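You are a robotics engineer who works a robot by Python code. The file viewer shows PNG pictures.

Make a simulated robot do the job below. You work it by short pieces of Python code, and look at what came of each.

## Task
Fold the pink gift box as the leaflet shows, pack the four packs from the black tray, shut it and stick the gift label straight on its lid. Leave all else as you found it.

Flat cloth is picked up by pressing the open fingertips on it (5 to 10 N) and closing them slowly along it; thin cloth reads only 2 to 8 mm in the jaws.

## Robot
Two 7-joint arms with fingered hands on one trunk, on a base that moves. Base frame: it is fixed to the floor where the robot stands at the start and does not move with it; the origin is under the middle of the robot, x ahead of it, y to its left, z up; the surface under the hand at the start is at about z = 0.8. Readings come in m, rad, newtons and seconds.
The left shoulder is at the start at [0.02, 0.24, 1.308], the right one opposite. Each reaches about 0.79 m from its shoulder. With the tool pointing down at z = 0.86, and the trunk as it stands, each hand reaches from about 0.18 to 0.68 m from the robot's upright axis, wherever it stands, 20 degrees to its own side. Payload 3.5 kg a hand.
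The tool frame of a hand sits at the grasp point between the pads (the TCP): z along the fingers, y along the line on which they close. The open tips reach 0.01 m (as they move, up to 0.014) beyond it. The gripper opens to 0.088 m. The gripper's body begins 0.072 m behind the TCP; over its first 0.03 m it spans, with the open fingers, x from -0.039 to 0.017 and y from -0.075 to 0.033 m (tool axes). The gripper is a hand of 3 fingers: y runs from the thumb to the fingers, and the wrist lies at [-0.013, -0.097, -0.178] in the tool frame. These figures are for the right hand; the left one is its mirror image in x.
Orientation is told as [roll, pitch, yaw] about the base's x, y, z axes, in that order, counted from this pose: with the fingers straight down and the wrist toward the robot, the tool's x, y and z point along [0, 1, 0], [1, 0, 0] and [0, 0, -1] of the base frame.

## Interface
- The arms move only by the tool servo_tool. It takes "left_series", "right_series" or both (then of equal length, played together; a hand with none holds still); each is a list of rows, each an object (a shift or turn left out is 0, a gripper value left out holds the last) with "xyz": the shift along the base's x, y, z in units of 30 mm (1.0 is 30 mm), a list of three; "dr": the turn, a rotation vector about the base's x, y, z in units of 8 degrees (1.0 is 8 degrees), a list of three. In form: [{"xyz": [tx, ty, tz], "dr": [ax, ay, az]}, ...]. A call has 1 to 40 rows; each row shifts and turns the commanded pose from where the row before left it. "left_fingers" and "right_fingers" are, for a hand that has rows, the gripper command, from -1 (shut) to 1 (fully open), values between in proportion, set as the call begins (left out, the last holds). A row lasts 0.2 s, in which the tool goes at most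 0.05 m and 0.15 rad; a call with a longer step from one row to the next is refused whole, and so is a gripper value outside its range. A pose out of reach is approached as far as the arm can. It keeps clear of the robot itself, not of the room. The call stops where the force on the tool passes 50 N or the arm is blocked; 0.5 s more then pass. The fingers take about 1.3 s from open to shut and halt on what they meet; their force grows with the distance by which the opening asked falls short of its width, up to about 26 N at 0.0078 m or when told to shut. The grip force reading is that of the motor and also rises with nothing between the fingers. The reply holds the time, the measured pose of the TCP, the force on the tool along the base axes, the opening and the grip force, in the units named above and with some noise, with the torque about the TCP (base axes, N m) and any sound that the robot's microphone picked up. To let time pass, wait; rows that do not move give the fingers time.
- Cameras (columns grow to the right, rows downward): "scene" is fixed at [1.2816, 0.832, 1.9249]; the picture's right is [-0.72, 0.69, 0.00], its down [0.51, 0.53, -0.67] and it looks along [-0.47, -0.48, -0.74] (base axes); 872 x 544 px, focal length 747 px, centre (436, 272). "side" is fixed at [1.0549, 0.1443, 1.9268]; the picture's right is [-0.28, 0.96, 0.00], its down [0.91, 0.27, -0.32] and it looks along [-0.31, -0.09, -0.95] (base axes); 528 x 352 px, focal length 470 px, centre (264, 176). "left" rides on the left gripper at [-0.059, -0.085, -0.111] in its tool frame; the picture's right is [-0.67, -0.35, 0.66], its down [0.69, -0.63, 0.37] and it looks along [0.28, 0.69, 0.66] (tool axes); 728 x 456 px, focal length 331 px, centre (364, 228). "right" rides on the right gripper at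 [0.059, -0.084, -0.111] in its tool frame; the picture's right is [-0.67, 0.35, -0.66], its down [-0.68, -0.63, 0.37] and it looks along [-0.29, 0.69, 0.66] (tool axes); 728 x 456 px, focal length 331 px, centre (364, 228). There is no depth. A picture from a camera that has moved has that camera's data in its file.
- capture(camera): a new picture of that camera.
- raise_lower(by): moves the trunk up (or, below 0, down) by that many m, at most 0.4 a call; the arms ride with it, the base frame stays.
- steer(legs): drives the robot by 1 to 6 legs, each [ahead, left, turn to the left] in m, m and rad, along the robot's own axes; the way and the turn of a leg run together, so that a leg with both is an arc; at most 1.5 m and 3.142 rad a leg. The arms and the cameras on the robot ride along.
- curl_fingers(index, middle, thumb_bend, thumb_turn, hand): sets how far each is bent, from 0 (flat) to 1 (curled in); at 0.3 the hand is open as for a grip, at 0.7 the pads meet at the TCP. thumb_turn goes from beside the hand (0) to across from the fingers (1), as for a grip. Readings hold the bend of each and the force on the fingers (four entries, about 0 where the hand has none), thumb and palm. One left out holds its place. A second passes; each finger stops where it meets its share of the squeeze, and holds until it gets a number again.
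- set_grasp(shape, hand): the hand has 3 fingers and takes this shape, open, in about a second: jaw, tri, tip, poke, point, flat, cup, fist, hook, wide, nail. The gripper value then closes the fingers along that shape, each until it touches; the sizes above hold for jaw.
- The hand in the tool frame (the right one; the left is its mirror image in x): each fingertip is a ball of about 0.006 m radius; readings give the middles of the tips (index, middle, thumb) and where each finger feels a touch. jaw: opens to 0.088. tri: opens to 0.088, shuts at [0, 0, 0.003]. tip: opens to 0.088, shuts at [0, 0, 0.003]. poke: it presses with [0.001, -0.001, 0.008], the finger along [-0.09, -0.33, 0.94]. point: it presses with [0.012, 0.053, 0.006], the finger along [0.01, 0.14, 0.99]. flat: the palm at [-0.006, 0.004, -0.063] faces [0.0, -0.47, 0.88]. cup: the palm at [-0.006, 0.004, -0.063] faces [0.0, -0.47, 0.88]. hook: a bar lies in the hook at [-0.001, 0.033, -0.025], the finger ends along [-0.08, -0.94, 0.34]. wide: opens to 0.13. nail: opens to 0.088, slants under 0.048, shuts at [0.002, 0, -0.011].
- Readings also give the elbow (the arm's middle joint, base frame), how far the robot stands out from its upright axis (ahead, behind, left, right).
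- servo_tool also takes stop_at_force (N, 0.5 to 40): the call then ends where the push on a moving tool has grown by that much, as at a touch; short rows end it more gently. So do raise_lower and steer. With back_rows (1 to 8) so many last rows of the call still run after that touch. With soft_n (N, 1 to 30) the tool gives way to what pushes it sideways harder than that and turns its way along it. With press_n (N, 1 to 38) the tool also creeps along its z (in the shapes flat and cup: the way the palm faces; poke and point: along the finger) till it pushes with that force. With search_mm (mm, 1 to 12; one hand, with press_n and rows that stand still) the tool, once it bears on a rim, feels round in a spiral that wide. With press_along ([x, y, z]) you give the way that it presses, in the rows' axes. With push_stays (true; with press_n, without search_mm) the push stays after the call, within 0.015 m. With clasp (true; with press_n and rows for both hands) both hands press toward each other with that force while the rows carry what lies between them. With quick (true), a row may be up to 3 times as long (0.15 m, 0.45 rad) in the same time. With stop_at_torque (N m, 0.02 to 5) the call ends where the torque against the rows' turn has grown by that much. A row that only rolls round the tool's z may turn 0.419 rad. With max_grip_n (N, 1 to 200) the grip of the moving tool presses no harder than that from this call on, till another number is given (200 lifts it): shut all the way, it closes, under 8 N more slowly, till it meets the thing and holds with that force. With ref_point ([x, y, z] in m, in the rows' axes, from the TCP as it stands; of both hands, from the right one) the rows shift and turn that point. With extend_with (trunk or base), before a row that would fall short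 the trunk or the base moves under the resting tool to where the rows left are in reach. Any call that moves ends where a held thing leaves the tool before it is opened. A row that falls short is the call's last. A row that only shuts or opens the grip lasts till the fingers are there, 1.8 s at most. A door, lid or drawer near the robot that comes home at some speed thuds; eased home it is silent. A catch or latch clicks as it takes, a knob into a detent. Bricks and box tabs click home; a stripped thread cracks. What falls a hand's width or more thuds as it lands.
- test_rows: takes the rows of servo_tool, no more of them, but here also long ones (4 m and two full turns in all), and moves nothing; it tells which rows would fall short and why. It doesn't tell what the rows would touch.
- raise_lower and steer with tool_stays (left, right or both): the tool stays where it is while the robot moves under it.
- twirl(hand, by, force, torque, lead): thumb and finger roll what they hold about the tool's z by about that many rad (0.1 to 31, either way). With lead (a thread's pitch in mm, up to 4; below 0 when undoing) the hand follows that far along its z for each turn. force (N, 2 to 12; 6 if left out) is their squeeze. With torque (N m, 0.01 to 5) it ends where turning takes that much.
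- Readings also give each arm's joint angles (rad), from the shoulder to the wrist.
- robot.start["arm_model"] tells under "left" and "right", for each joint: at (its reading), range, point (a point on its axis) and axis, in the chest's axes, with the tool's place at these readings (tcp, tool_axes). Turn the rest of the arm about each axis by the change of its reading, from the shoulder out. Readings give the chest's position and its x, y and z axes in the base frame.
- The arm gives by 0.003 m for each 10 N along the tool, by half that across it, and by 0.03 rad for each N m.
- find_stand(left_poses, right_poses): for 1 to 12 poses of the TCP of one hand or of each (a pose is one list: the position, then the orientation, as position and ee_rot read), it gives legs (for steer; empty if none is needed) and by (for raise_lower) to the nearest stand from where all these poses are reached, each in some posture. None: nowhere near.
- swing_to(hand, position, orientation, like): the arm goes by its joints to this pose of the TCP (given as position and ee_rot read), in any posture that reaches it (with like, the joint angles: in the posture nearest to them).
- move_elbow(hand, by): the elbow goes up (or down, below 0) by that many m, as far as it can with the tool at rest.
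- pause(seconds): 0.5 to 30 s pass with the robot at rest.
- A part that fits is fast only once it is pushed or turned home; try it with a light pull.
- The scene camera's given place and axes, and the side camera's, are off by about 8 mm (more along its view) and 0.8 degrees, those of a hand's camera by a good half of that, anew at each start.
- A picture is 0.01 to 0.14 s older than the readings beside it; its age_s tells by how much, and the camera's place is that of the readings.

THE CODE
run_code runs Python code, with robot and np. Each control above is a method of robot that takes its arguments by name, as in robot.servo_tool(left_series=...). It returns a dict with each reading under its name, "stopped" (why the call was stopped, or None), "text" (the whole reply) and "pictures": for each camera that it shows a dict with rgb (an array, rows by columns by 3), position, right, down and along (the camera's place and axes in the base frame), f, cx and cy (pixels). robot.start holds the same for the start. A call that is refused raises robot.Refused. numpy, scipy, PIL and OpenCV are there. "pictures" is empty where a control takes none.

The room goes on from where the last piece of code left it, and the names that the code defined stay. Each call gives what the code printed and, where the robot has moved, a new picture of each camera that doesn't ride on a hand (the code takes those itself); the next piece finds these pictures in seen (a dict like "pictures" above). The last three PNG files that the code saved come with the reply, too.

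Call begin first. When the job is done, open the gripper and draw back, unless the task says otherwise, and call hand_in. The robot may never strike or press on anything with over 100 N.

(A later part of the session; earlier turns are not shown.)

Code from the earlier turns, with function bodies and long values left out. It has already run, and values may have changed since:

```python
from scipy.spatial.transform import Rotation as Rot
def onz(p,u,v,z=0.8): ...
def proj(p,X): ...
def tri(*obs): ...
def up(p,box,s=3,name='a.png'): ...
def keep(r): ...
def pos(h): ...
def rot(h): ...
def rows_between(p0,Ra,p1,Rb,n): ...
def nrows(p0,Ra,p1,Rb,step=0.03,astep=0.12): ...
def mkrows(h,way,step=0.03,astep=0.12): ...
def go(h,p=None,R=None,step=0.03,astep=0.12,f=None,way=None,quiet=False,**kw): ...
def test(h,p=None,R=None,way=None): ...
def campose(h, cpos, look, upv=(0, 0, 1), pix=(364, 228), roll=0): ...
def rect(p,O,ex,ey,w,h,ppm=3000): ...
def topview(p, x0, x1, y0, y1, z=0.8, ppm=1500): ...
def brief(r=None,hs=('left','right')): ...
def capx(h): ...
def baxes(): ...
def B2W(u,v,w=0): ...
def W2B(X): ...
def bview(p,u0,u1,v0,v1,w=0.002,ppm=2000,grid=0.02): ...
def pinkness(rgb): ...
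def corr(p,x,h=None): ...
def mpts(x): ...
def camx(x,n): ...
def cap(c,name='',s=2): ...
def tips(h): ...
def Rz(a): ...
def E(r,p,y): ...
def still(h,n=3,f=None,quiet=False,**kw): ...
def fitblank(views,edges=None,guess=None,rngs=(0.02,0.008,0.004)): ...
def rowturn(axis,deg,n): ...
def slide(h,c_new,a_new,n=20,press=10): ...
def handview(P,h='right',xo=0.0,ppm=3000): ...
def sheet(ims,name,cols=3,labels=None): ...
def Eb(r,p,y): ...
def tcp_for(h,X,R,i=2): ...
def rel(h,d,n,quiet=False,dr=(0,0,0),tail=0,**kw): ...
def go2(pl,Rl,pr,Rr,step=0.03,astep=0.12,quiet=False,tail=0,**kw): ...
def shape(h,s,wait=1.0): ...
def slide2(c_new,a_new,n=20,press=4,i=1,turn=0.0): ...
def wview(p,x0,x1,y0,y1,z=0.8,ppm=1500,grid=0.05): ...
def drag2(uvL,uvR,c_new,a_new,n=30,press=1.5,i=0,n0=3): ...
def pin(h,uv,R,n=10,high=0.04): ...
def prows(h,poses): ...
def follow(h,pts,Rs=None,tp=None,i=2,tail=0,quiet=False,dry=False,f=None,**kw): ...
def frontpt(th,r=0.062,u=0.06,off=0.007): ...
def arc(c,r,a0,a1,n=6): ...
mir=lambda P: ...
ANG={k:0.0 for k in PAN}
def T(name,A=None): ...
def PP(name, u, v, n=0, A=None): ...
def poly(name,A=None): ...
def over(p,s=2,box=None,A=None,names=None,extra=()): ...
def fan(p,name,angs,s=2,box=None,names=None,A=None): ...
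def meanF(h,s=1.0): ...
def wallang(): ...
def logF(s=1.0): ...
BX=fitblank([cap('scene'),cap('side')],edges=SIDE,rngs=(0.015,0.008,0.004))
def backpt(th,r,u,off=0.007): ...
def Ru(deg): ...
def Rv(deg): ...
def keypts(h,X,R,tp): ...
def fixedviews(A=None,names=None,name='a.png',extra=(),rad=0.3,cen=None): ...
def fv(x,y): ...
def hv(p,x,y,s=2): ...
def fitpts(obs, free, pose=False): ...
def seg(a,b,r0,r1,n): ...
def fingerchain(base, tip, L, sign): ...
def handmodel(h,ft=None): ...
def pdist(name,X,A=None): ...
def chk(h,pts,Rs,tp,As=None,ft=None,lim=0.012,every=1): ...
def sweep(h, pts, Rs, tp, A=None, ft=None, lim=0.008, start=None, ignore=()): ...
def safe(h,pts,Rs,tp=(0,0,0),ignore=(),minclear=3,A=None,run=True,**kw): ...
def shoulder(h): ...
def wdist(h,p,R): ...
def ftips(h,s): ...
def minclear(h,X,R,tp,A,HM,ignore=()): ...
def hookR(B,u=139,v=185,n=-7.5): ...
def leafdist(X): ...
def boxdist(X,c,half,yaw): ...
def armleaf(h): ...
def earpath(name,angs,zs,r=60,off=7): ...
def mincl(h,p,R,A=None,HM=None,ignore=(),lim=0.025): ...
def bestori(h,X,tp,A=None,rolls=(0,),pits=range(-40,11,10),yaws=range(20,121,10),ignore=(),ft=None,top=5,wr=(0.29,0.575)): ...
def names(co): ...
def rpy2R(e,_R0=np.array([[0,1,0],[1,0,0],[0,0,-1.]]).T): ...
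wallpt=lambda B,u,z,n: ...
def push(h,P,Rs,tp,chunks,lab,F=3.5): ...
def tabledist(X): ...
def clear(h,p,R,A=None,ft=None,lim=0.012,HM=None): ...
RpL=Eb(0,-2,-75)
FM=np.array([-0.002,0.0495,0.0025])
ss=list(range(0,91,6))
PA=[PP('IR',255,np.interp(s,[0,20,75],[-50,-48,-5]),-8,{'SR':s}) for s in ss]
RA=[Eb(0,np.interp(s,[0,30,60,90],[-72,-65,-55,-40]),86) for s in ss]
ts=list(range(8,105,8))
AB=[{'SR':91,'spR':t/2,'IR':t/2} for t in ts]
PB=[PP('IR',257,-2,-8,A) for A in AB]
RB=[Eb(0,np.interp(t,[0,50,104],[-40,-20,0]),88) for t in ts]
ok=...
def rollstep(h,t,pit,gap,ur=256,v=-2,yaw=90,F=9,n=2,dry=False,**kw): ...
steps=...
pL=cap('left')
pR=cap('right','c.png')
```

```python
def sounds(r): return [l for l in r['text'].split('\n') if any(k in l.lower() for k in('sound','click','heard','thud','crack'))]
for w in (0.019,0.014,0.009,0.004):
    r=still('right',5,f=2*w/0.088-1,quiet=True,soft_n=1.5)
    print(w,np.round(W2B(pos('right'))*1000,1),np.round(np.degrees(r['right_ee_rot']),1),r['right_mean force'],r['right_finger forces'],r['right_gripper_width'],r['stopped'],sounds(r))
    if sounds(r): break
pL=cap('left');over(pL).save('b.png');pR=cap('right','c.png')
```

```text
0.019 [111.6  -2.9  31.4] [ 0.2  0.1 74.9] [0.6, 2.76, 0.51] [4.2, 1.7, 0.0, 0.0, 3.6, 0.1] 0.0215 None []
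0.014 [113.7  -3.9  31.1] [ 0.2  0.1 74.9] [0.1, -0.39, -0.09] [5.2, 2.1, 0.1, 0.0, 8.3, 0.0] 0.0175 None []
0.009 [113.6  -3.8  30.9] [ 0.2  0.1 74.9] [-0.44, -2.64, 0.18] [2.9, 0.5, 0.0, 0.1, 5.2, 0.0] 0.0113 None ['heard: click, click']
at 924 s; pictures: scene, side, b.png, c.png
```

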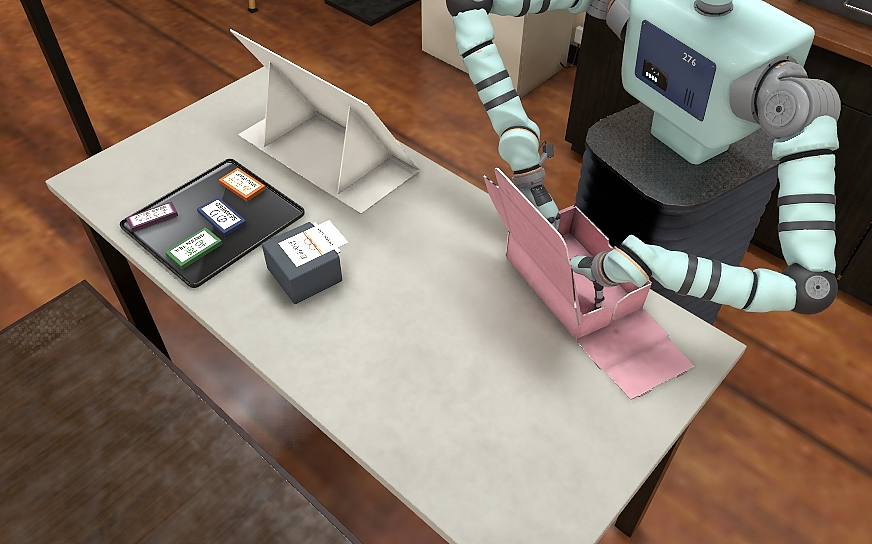

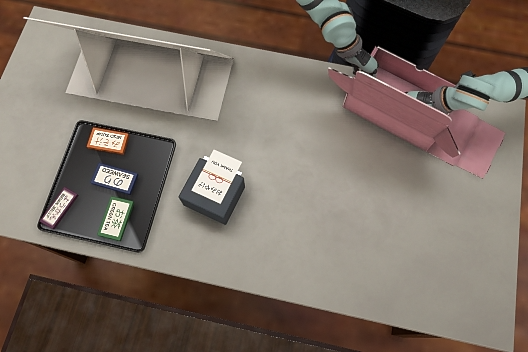

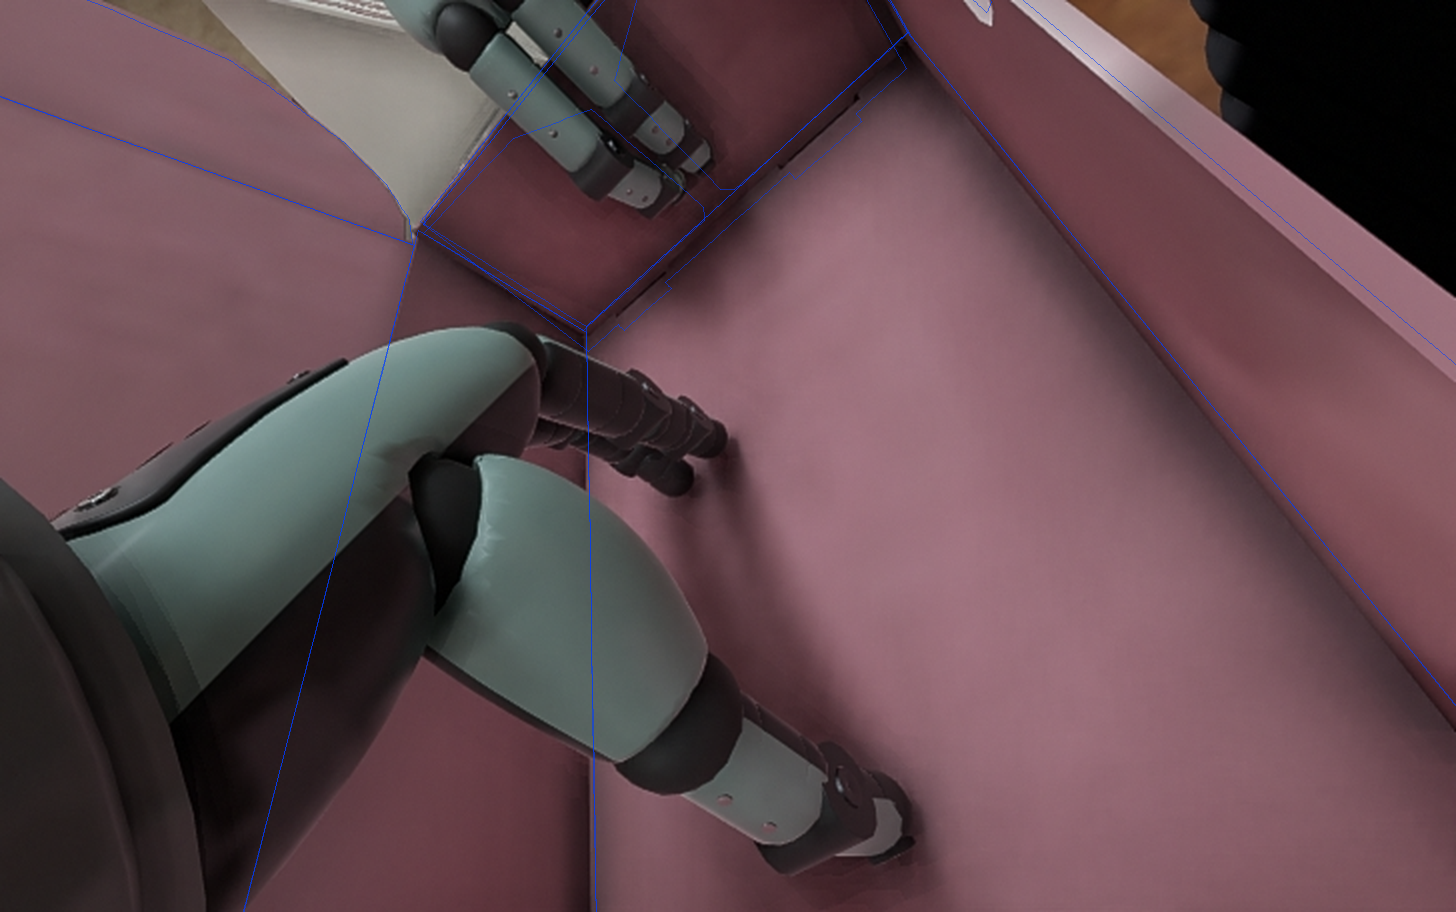

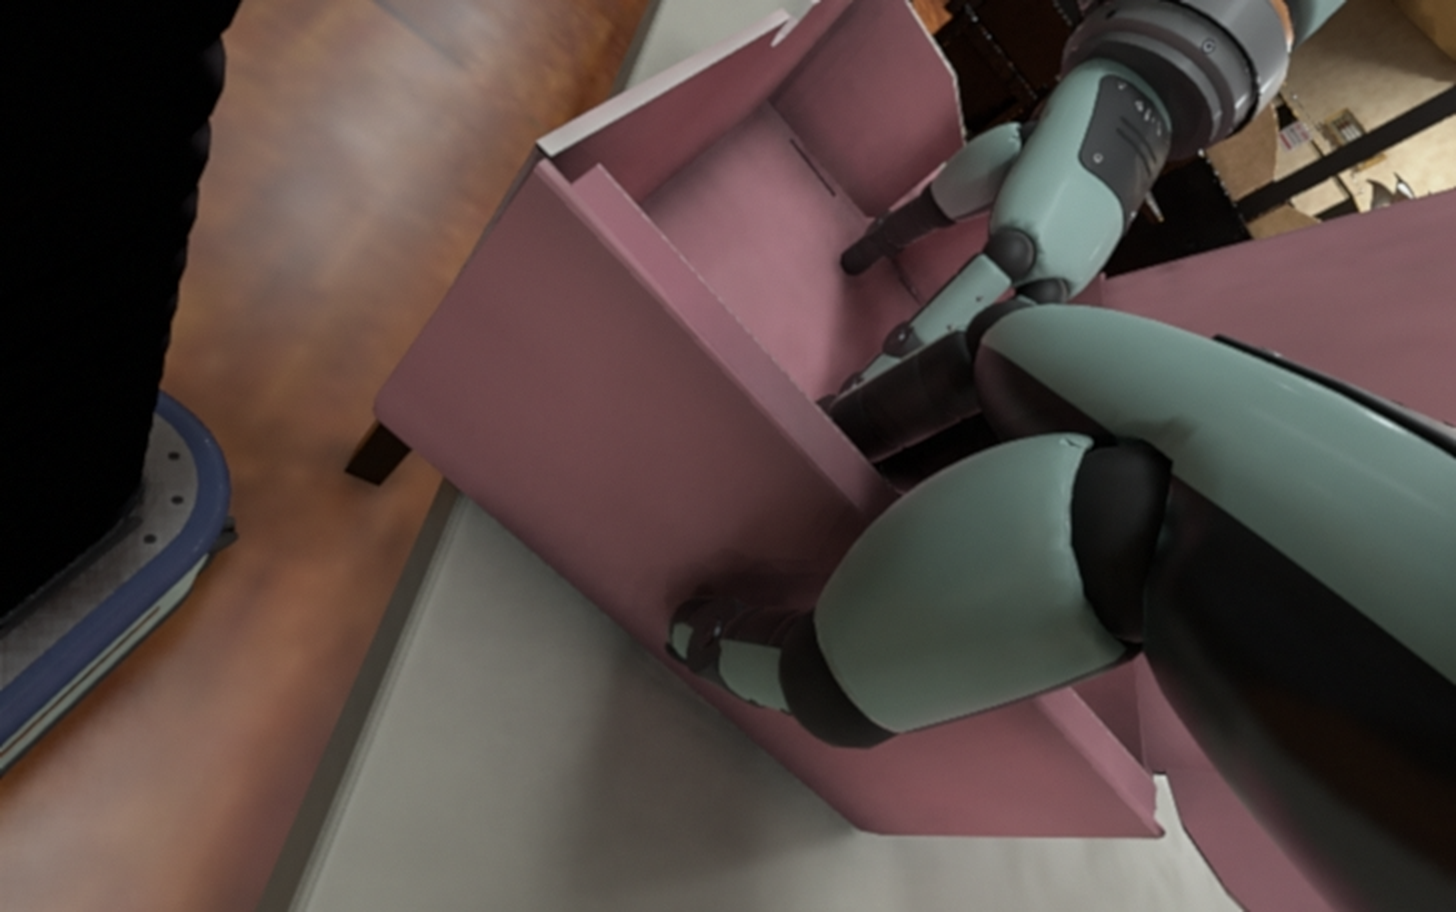

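```python
r=still('right',5,f=-0.95,quiet=True,soft_n=1.5);print(np.round(W2B(pos('right'))*1000,1),r['right_finger forces'],r['right_gripper_width'],sounds(r))
r=still('right',6,f=-0.1,quiet=True);print(sounds(r))
keep(robot.pause(seconds=1.5))
ANG.update(SR=90,spR=90,IR=90)
pL=cap('left');over(pL).save('b.png')
rel('left',[0,0,0.02],2,quiet=True)
safe('left',[B2W(-0.035,0.005,0.06),B2W(-0.04,0.0,0.115),B2W(-0.2,-0.06,0.14)],[RpL,RpL,Eb(0,-15,-60)],quiet=True)
fixedviews(cen=B2W(0,0,0.05))
```

```text
[113.9  -4.5  31. ] [10.2, 5.2, 0.0, 0.0, 15.5, 0.1] 0.0075 ['heard: click, click']
[]
7 every row is in reach
at 937 s; pictures: scene, side, b.png, a.png
```

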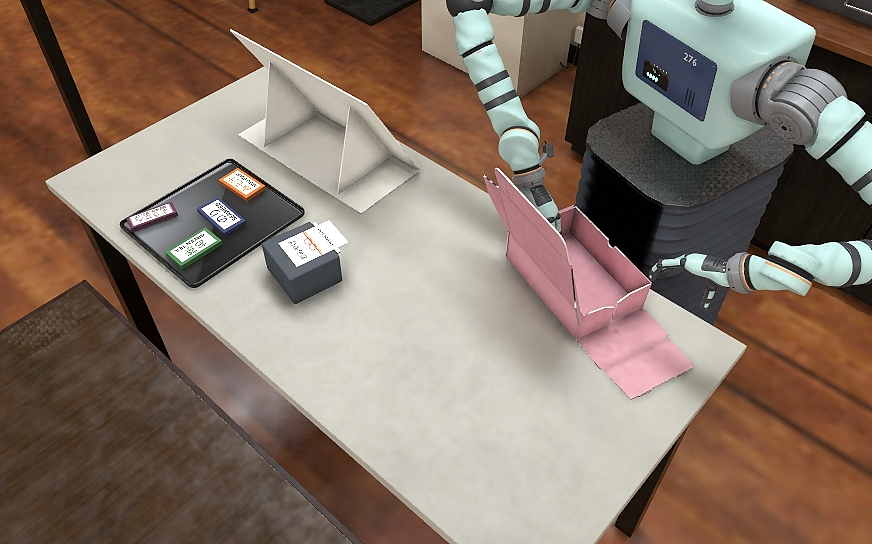

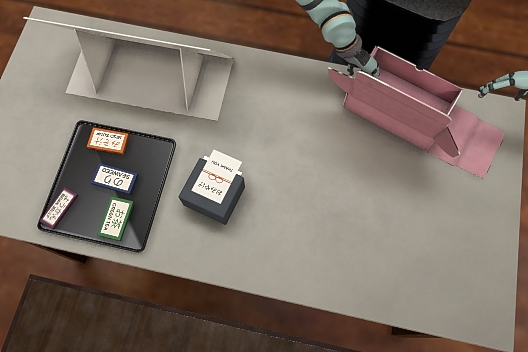

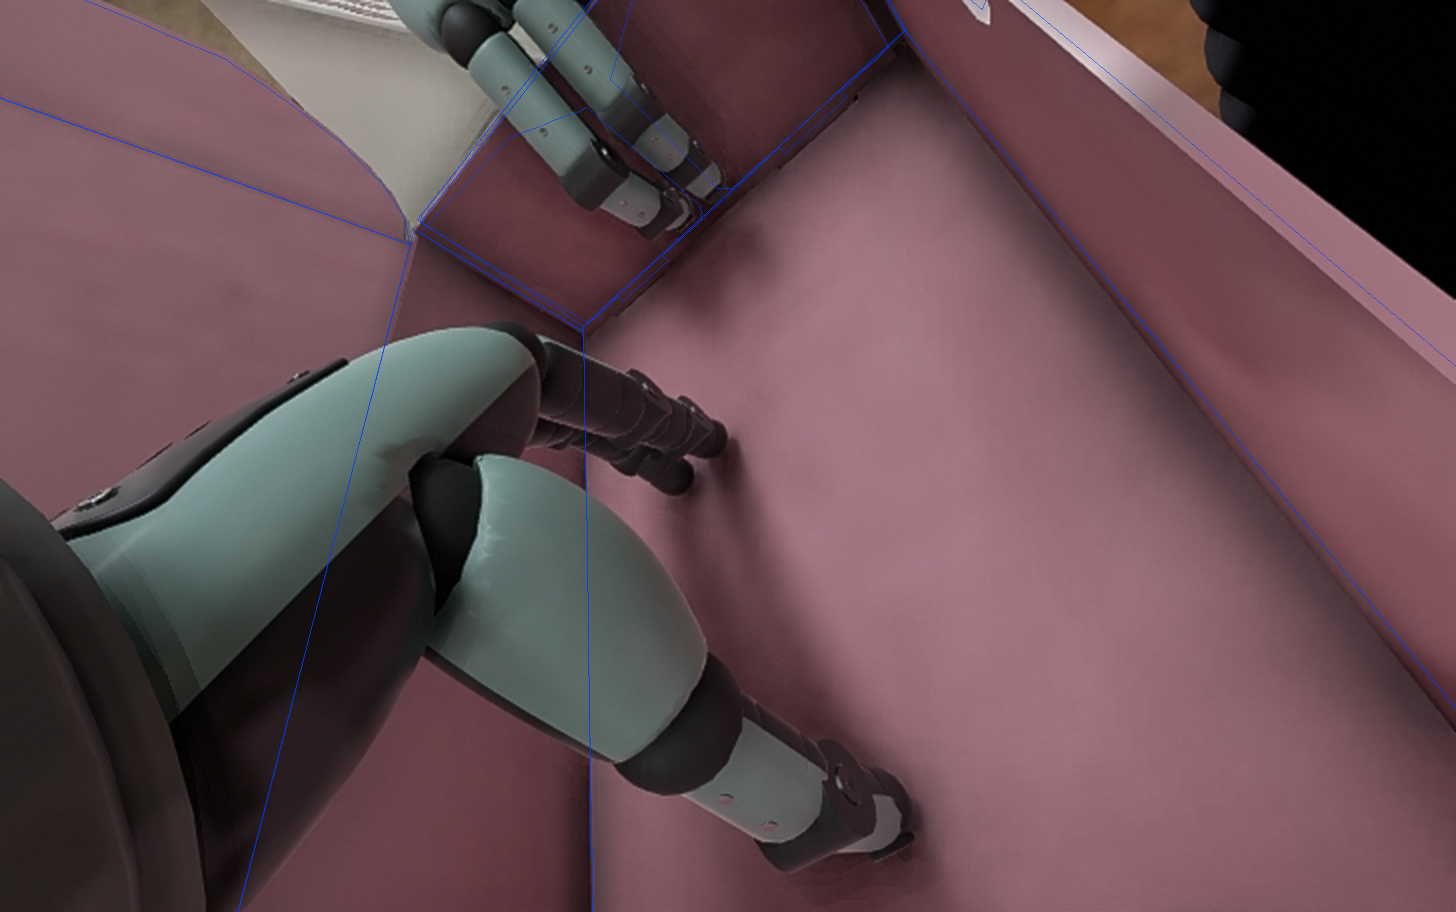

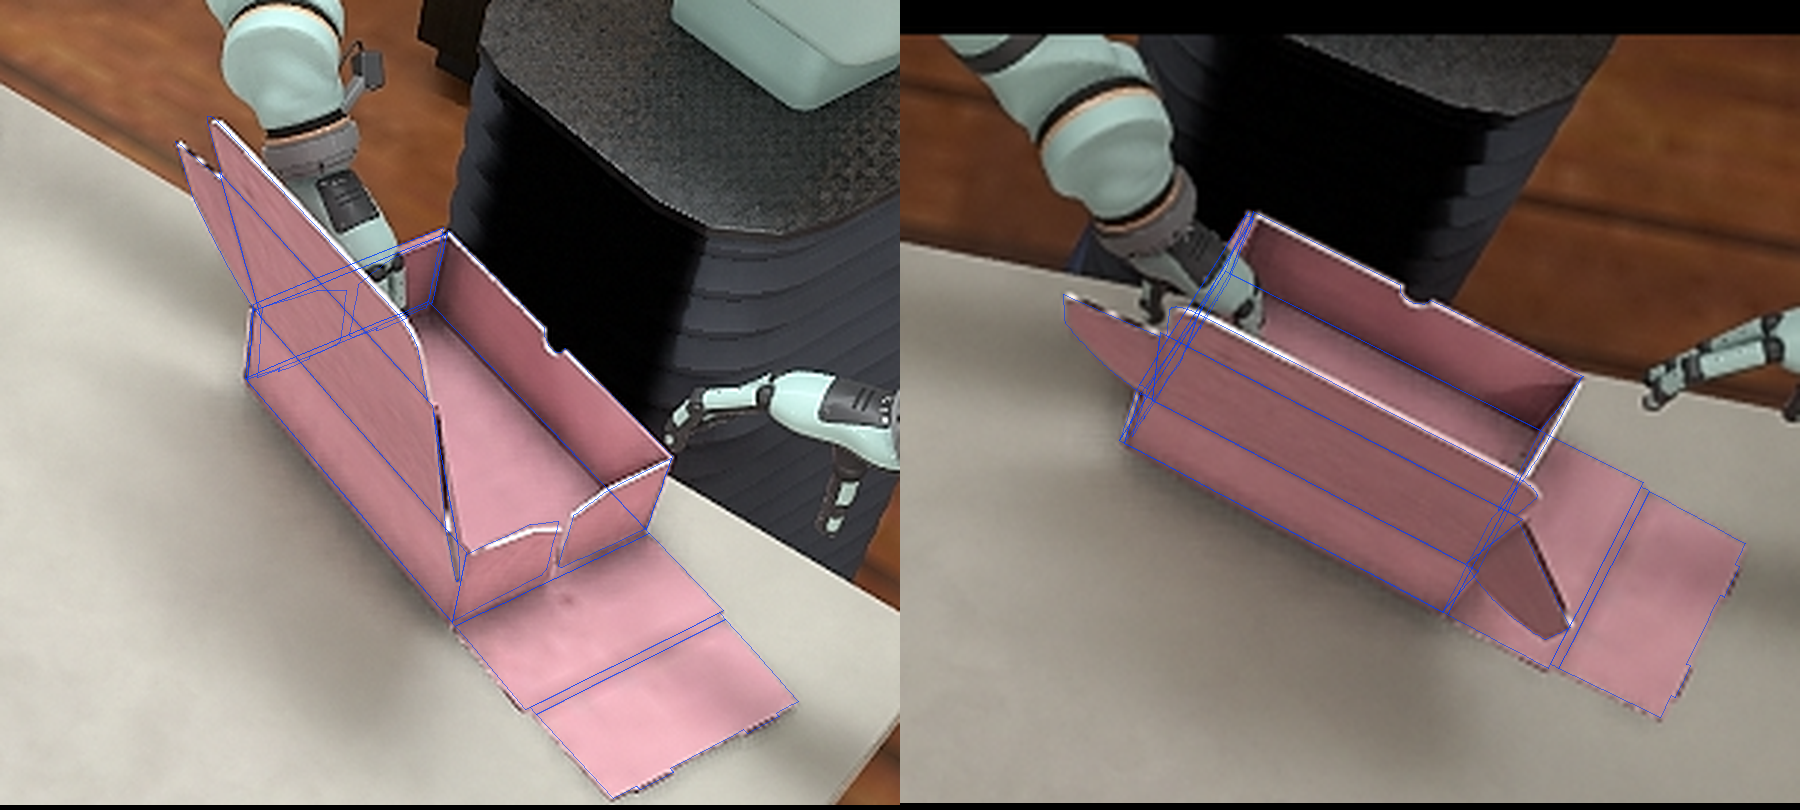

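```python
safe('left',[np.array([0.33,0.63,0.95])],[E(0,-15,-60)],quiet=True)
def movebox(h,c1,a1,n=10,lift=0.0,**kw):
    c0,a0=BX['c'].copy(),BX['a'];p0,Rh=pos(h),rot(h);P=[];RR=[]
    for t in np.linspace(0,1,n+1)[1:]:
        Q=Rot.from_rotvec([0,0,(a1-a0)*t]).as_matrix();P.append(c0+t*(np.array(c1)-c0)+Q@(p0-c0)+[0,0,lift*min(1,t*n/2,(1-t)*n/2)]);RR.append(Q@Rh)
    if not follow(h,P,RR,tp=(0,0,0),dry=True): raise RuntimeError('reach')
    r=follow(h,P,RR,tp=(0,0,0),tail=2,**kw)
    if not r['stopped']: BX['c']=np.array(c1,float);BX['a']=a1
    return r
go('right',B2W(0.117,-0.003,0.036),Eb(0,0,90),quiet=True)
r=still('right',7,f=-1,max_grip_n=18)
movebox('right',[0.396,0.305,0.8],np.radians(23),n=16)
fixedviews(cen=B2W(0,0,0.05))
```

```text
3 every row is in reach
right p [0.3596 0.2042 0.8368] e [-0.2  0.2 74.5] F [0.1, 0.2, -0.9] w 0.0054 ff [11.2, 5.2, 0.1, 0.1, 16.1, 0.1]
  >> left_mean force: [0.11, 0.01, 0.05]
  >> right_mean force: [-0.02, -0.11, 0.09]
  >> right_touch: [[0.0072, 0.0035, 0.0028], [-0.0085, 0.0044, 0.0025], [0.0003, -0.0045, 0.0021]]
  >> stops so far: 1, the hardest at 52 N
t 942.9 stopped None
16 every row is in reach
right p [0.4372 0.1957 0.8359] e [  0.1   0.2 112.5] F [-0.5, 0.2, -0.2] w 0.0053 ff [12.0, 5.0, 0.0, 0.0, 17.4, 0.0]
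  >> left_mean force: [0.05, -0.42, 0.16]
  >> right_mean force: [0.25, -0.3, 0.44]
  >> right_touch: [[0.0092, 0.0031, 0.0033], [-0.0089, 0.0047, 0.0036], [0.0018, -0.0059, 0.0021]]
  >> stops so far: 1, the hardest at 52 N
t 946.7 stopped None
   tips [[106.4, 64.4, 32.9], [94.5, 76.3, 33.1], [114.9, 77.9, 33.7]]
at 947 s; pictures: scene, side, a.png
```

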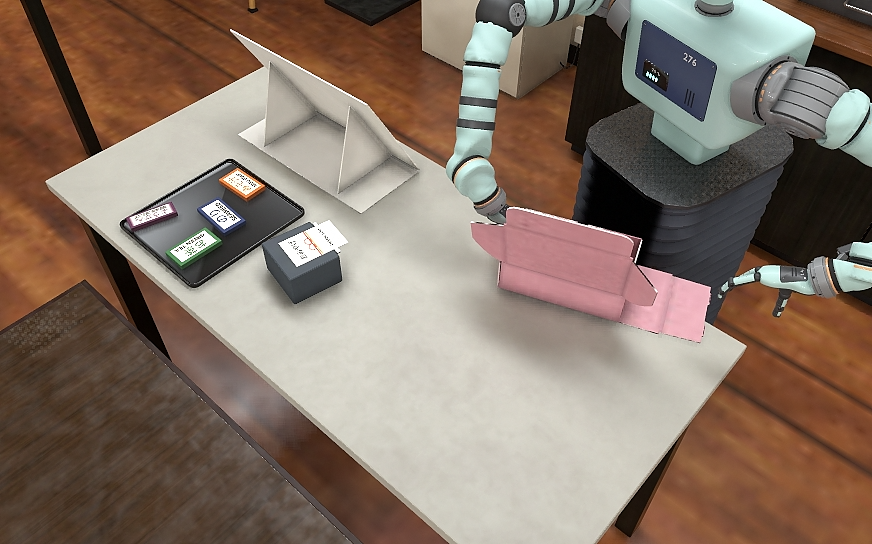

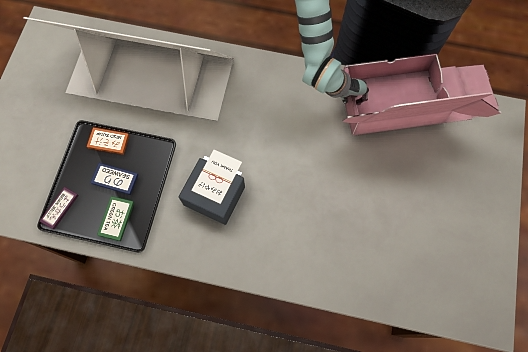

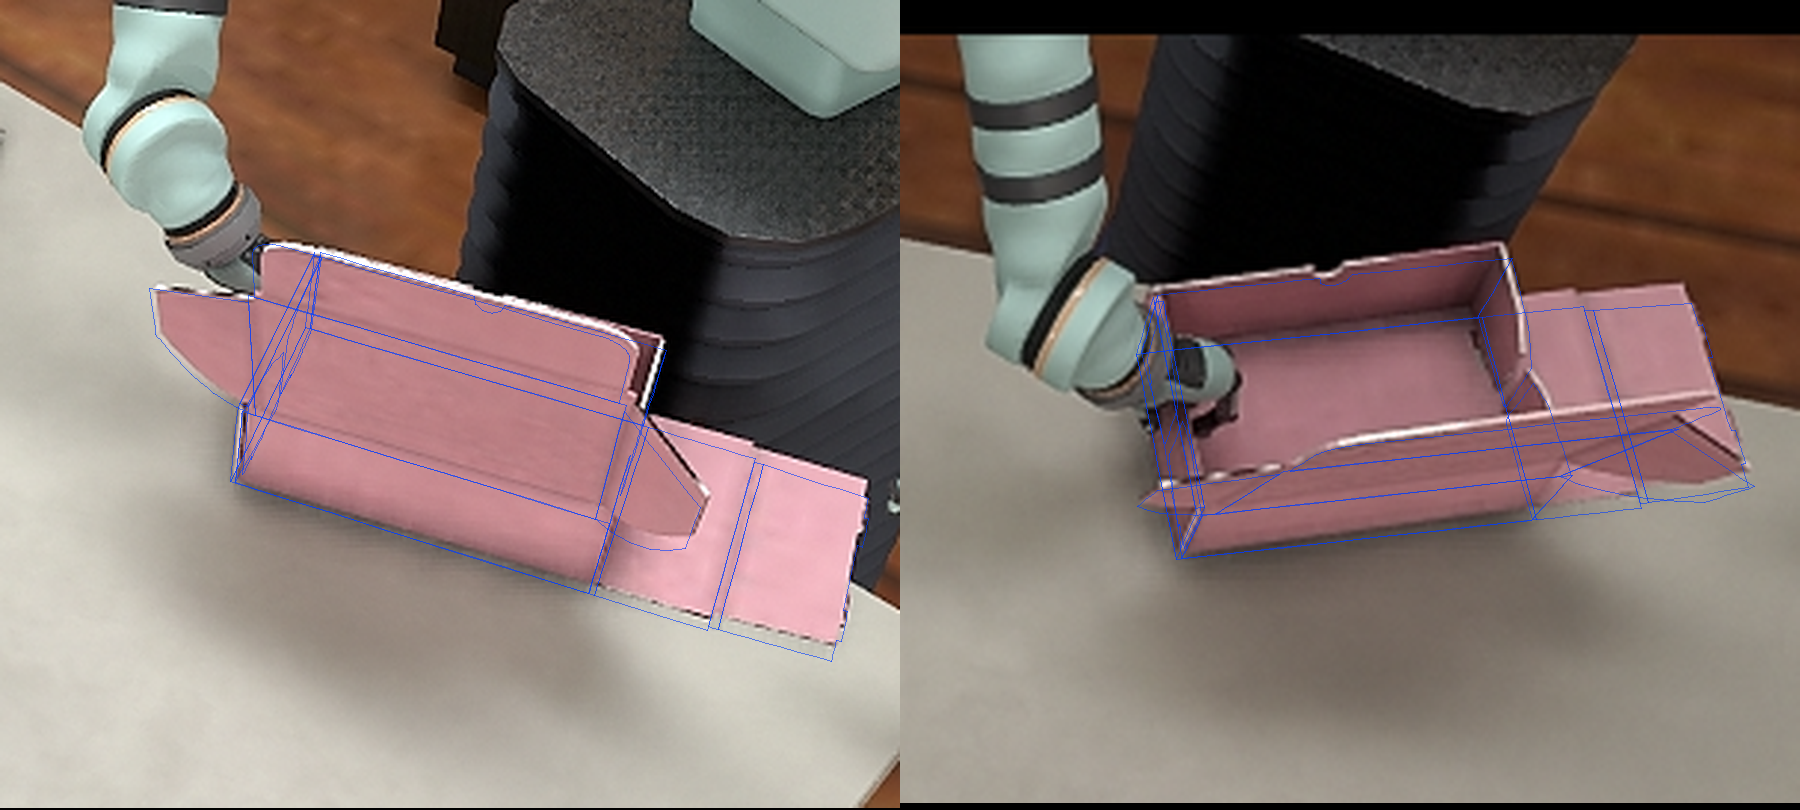

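```python
still('right',5,f=-0.2,quiet=True,max_grip_n=200)
rel('right',[0,0,0.085],4,quiet=True)
still('right',3,f=1,quiet=True)
safe('right',[B2W(0.10,-0.01,0.125)],[Eb(0,-2,80)],quiet=True)
safe('left',[np.array([0.30,0.66,0.95])],[E(0,-20,-55)],quiet=True)
r=keep(robot.steer(legs=[[-0.005,0.0,0.53]],tool_stays='both'));brief(r);print(r['robot x, y, heading'])
fixedviews(cen=B2W(0,0,0.05))
pL=cap('left');over(pL).save('b.png');pR=cap('right');over(pR).save('c.png')
```

```text
2 every row is in reach
1 every row is in reach
left p [0.3018 0.6581 0.9492] e [ -0.3 -20.1 -55.1] F [-1.0, 0.3, 0.3] w 0.0826 ff [0.0, 0.0, 0.0, 0.0, 0.1, 0.1]
right p [0.4266 0.2081 0.9266] e [ -0.5  -2.1 103.4] F [-0.7, -0.6, -0.1] w 0.0822 ff [0.1, 0.0, 0.0, 0.0, 0.0, 0.0]
  >> stops so far: 1, the hardest at 52 N
t 962.6 stopped None
[0.0018, 0.2848, 0.335]
at 963 s; pictures: scene, side, a.png, b.png, c.png
```

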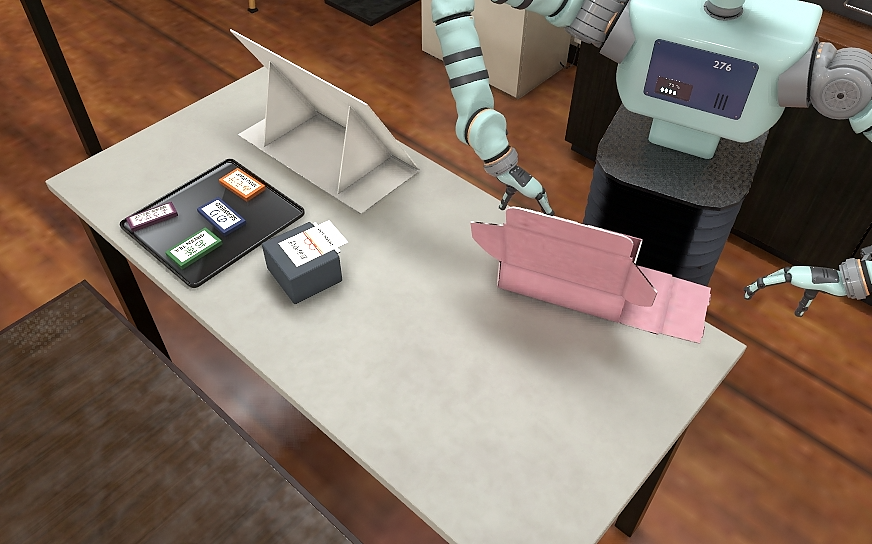

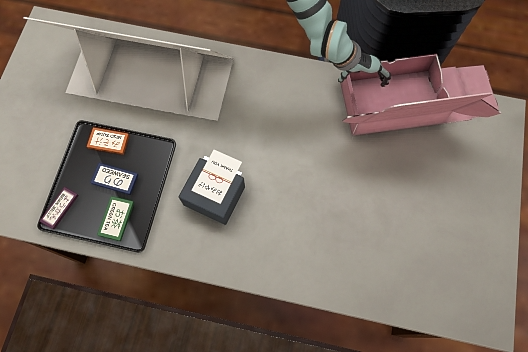

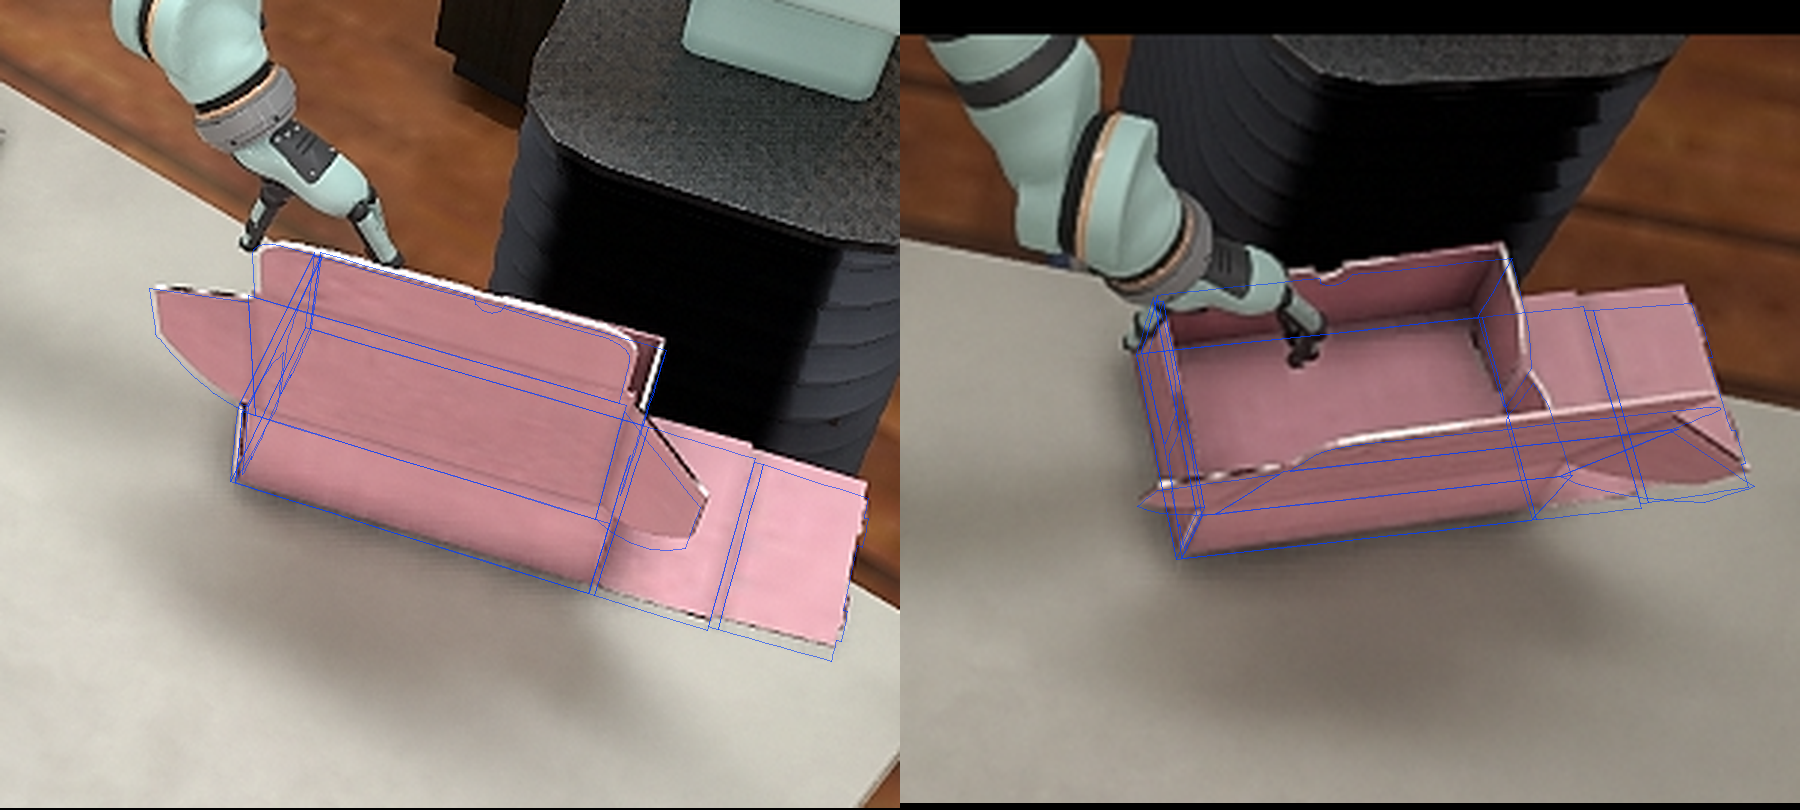

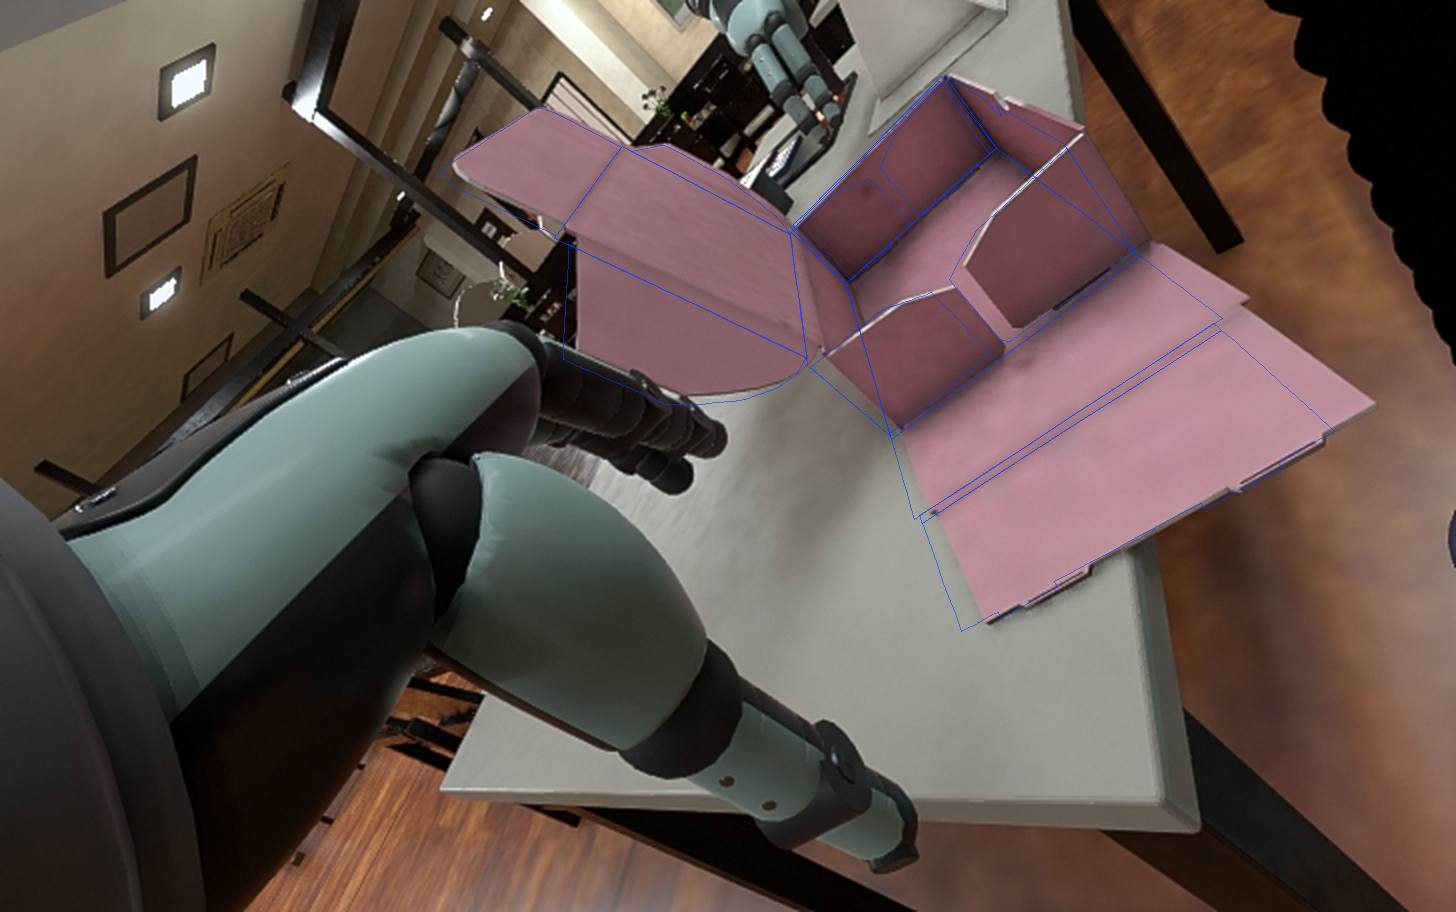

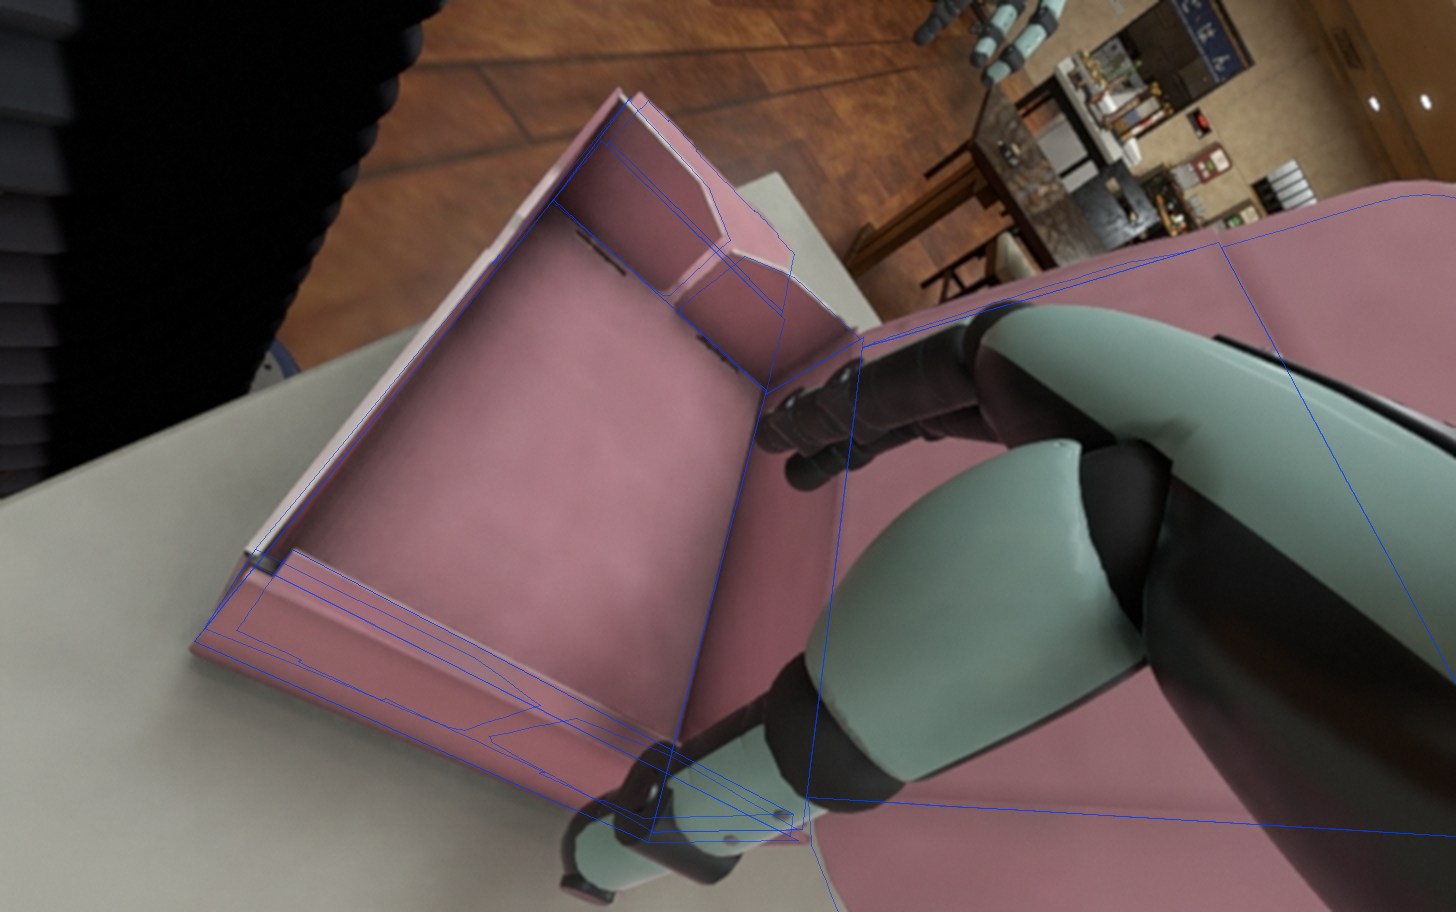

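```python
obs=[('IL',-275,-73,fv(866,481)),('IL',-275,73,fv(834,645)),('F',-121,-150.5,fv(662,338)),('fR',176.5,279,fv(157,288)),('IL',-275,-73,fv(1685,287)),('F',-121,-150.5,fv(1504,243)),('fL',-176.5,279,fv(1748,466)),('base',124.5,79.5,fv(1180,557)),
('IL',-275,-73,hv(pL,1375,405)),('IL',-275,73,hv(pL,988,622)),('F',-121,-150.5,hv(pL,1082,133)),('SL',-198,-79.5,hv(pL,1248,299)),('F',121,-150.5,hv(pL,948,76)),('B',-121,150.5,hv(pL,826,355))]
fitpts(obs,['F','B','lid'],pose=True)
over(pL).save('b.png')
Rp=Eb(0,-2,75)
safe('right',[B2W(0.04,0.0,0.115),B2W(0.035,0.012,0.04)],[Rp,Rp],quiet=True)
pin('right',(0.035,0.012),Rp,18,high=0.03)
FML=FM*[-1,1,1]
PA=[PP('IL',-255,np.interp(s,[0,20,75],[-45,-45,-5]),-8,{'SL':s}) for s in ss]
RA=[Eb(0,np.interp(s,[0,30,60,90],[-72,-65,-55,-40]),-86) for s in ss]
way=[B2W(-0.33,-0.04,0.09),B2W(-0.315,-0.048,0.03),B2W(-0.305,-0.048,-0.02),B2W(-0.258,-0.046,-0.02)]
Rw=[Eb(0,-45,-86),RA[0],RA[0],RA[0]]
print(sweep('left',way,Rw,FML,lim=0.03))
follow('left',way+PA,Rw+RA,tp=FML,dry=True)
print([round(wdist('left',X-R@FML,R),3) for X,R in zip(way+PA,Rw+RA)])
print([np.round(X-R@FML+R@[0.013,-0.097,-0.178],3) for X,R in zip(way+PA[::3],Rw+RA[::3])])
```

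```text
{'F': 87.8, 'B': 92.0, 'lid': -19.4} [0.3913 0.3021 0.8   ] 24.66227254918581 res mm [ 0.8  1.8  2.1  0.8  1.3  2.5 -0.9 -0.5 -2.   0.5 -0.2  3.5  3.3  0.1 -1.2 -0.2 -0.6 -1.6  0.7 -1.2  0.9 -1.7 -1.4 -1.1  0.6 -1.3  1.1 -0.6]
4 every row is in reach
right p [0.4169 0.2752 0.8115] e [-0.5 -1.7 99.8] F [0.7, -3.6, 19.5] w 0.08 ff [0.1, 9.2, 0.0, 0.1, 9.8, 0.0]
  >> left_mean force: [-0.25, -0.01, 0.15]
  >> right_mean force: [0.02, -2.47, 15.3]
  >> right_still pressing with: 18
  >> right_touch: [-, [-0.0073, 0.0537, 0.0089], [0.0034, -0.0548, 0.0056]]
  >> stops so far: 1, the hardest at 52 N
t 968.4 stopped None
{'index-IL': (9.0, 3), 'middle-IL': (11.0, 3)}
28 left hand would fall short: row 8 (row 8: joint 5 at its end (1 is at the shoulder); short by 0.015 m and 0.105 rad; another posture of the arm reaches the last pose; with extend_with the robot looks for a place from which the rows are in reach)
[np.float64(0.398), np.float64(0.511), np.float64(0.551), np.float64(0.541), np.float64(0.53), np.float64(0.514), np.float64(0.497), np.float64(0.481), np.float64(0.466), np.float64(0.453), np.float64(0.438), np.float64(0.425), np.float64(0.412), np.float64(0.4), np.float64(0.39), np.float64(0.378), np.float64(0.368), np.float64(0.359), np.float64(0.35), np.float64(0.342)]
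[array([0.116, 0.794, 0.914]), array([0.122, 0.764, 0.746]), array([0.126, 0.755, 0.696]), array([0.147, 0.713, 0.696]), array([0.15 , 0.711, 0.709]), array([0.149, 0.712, 0.766]), array([0.164, 0.706, 0.823]), array([0.185, 0.691, 0.877]), array([0.211, 0.665, 0.93 ]), array([0.232, 0.626, 0.976])]
at 969 s; pictures: scene, side, b.png
```

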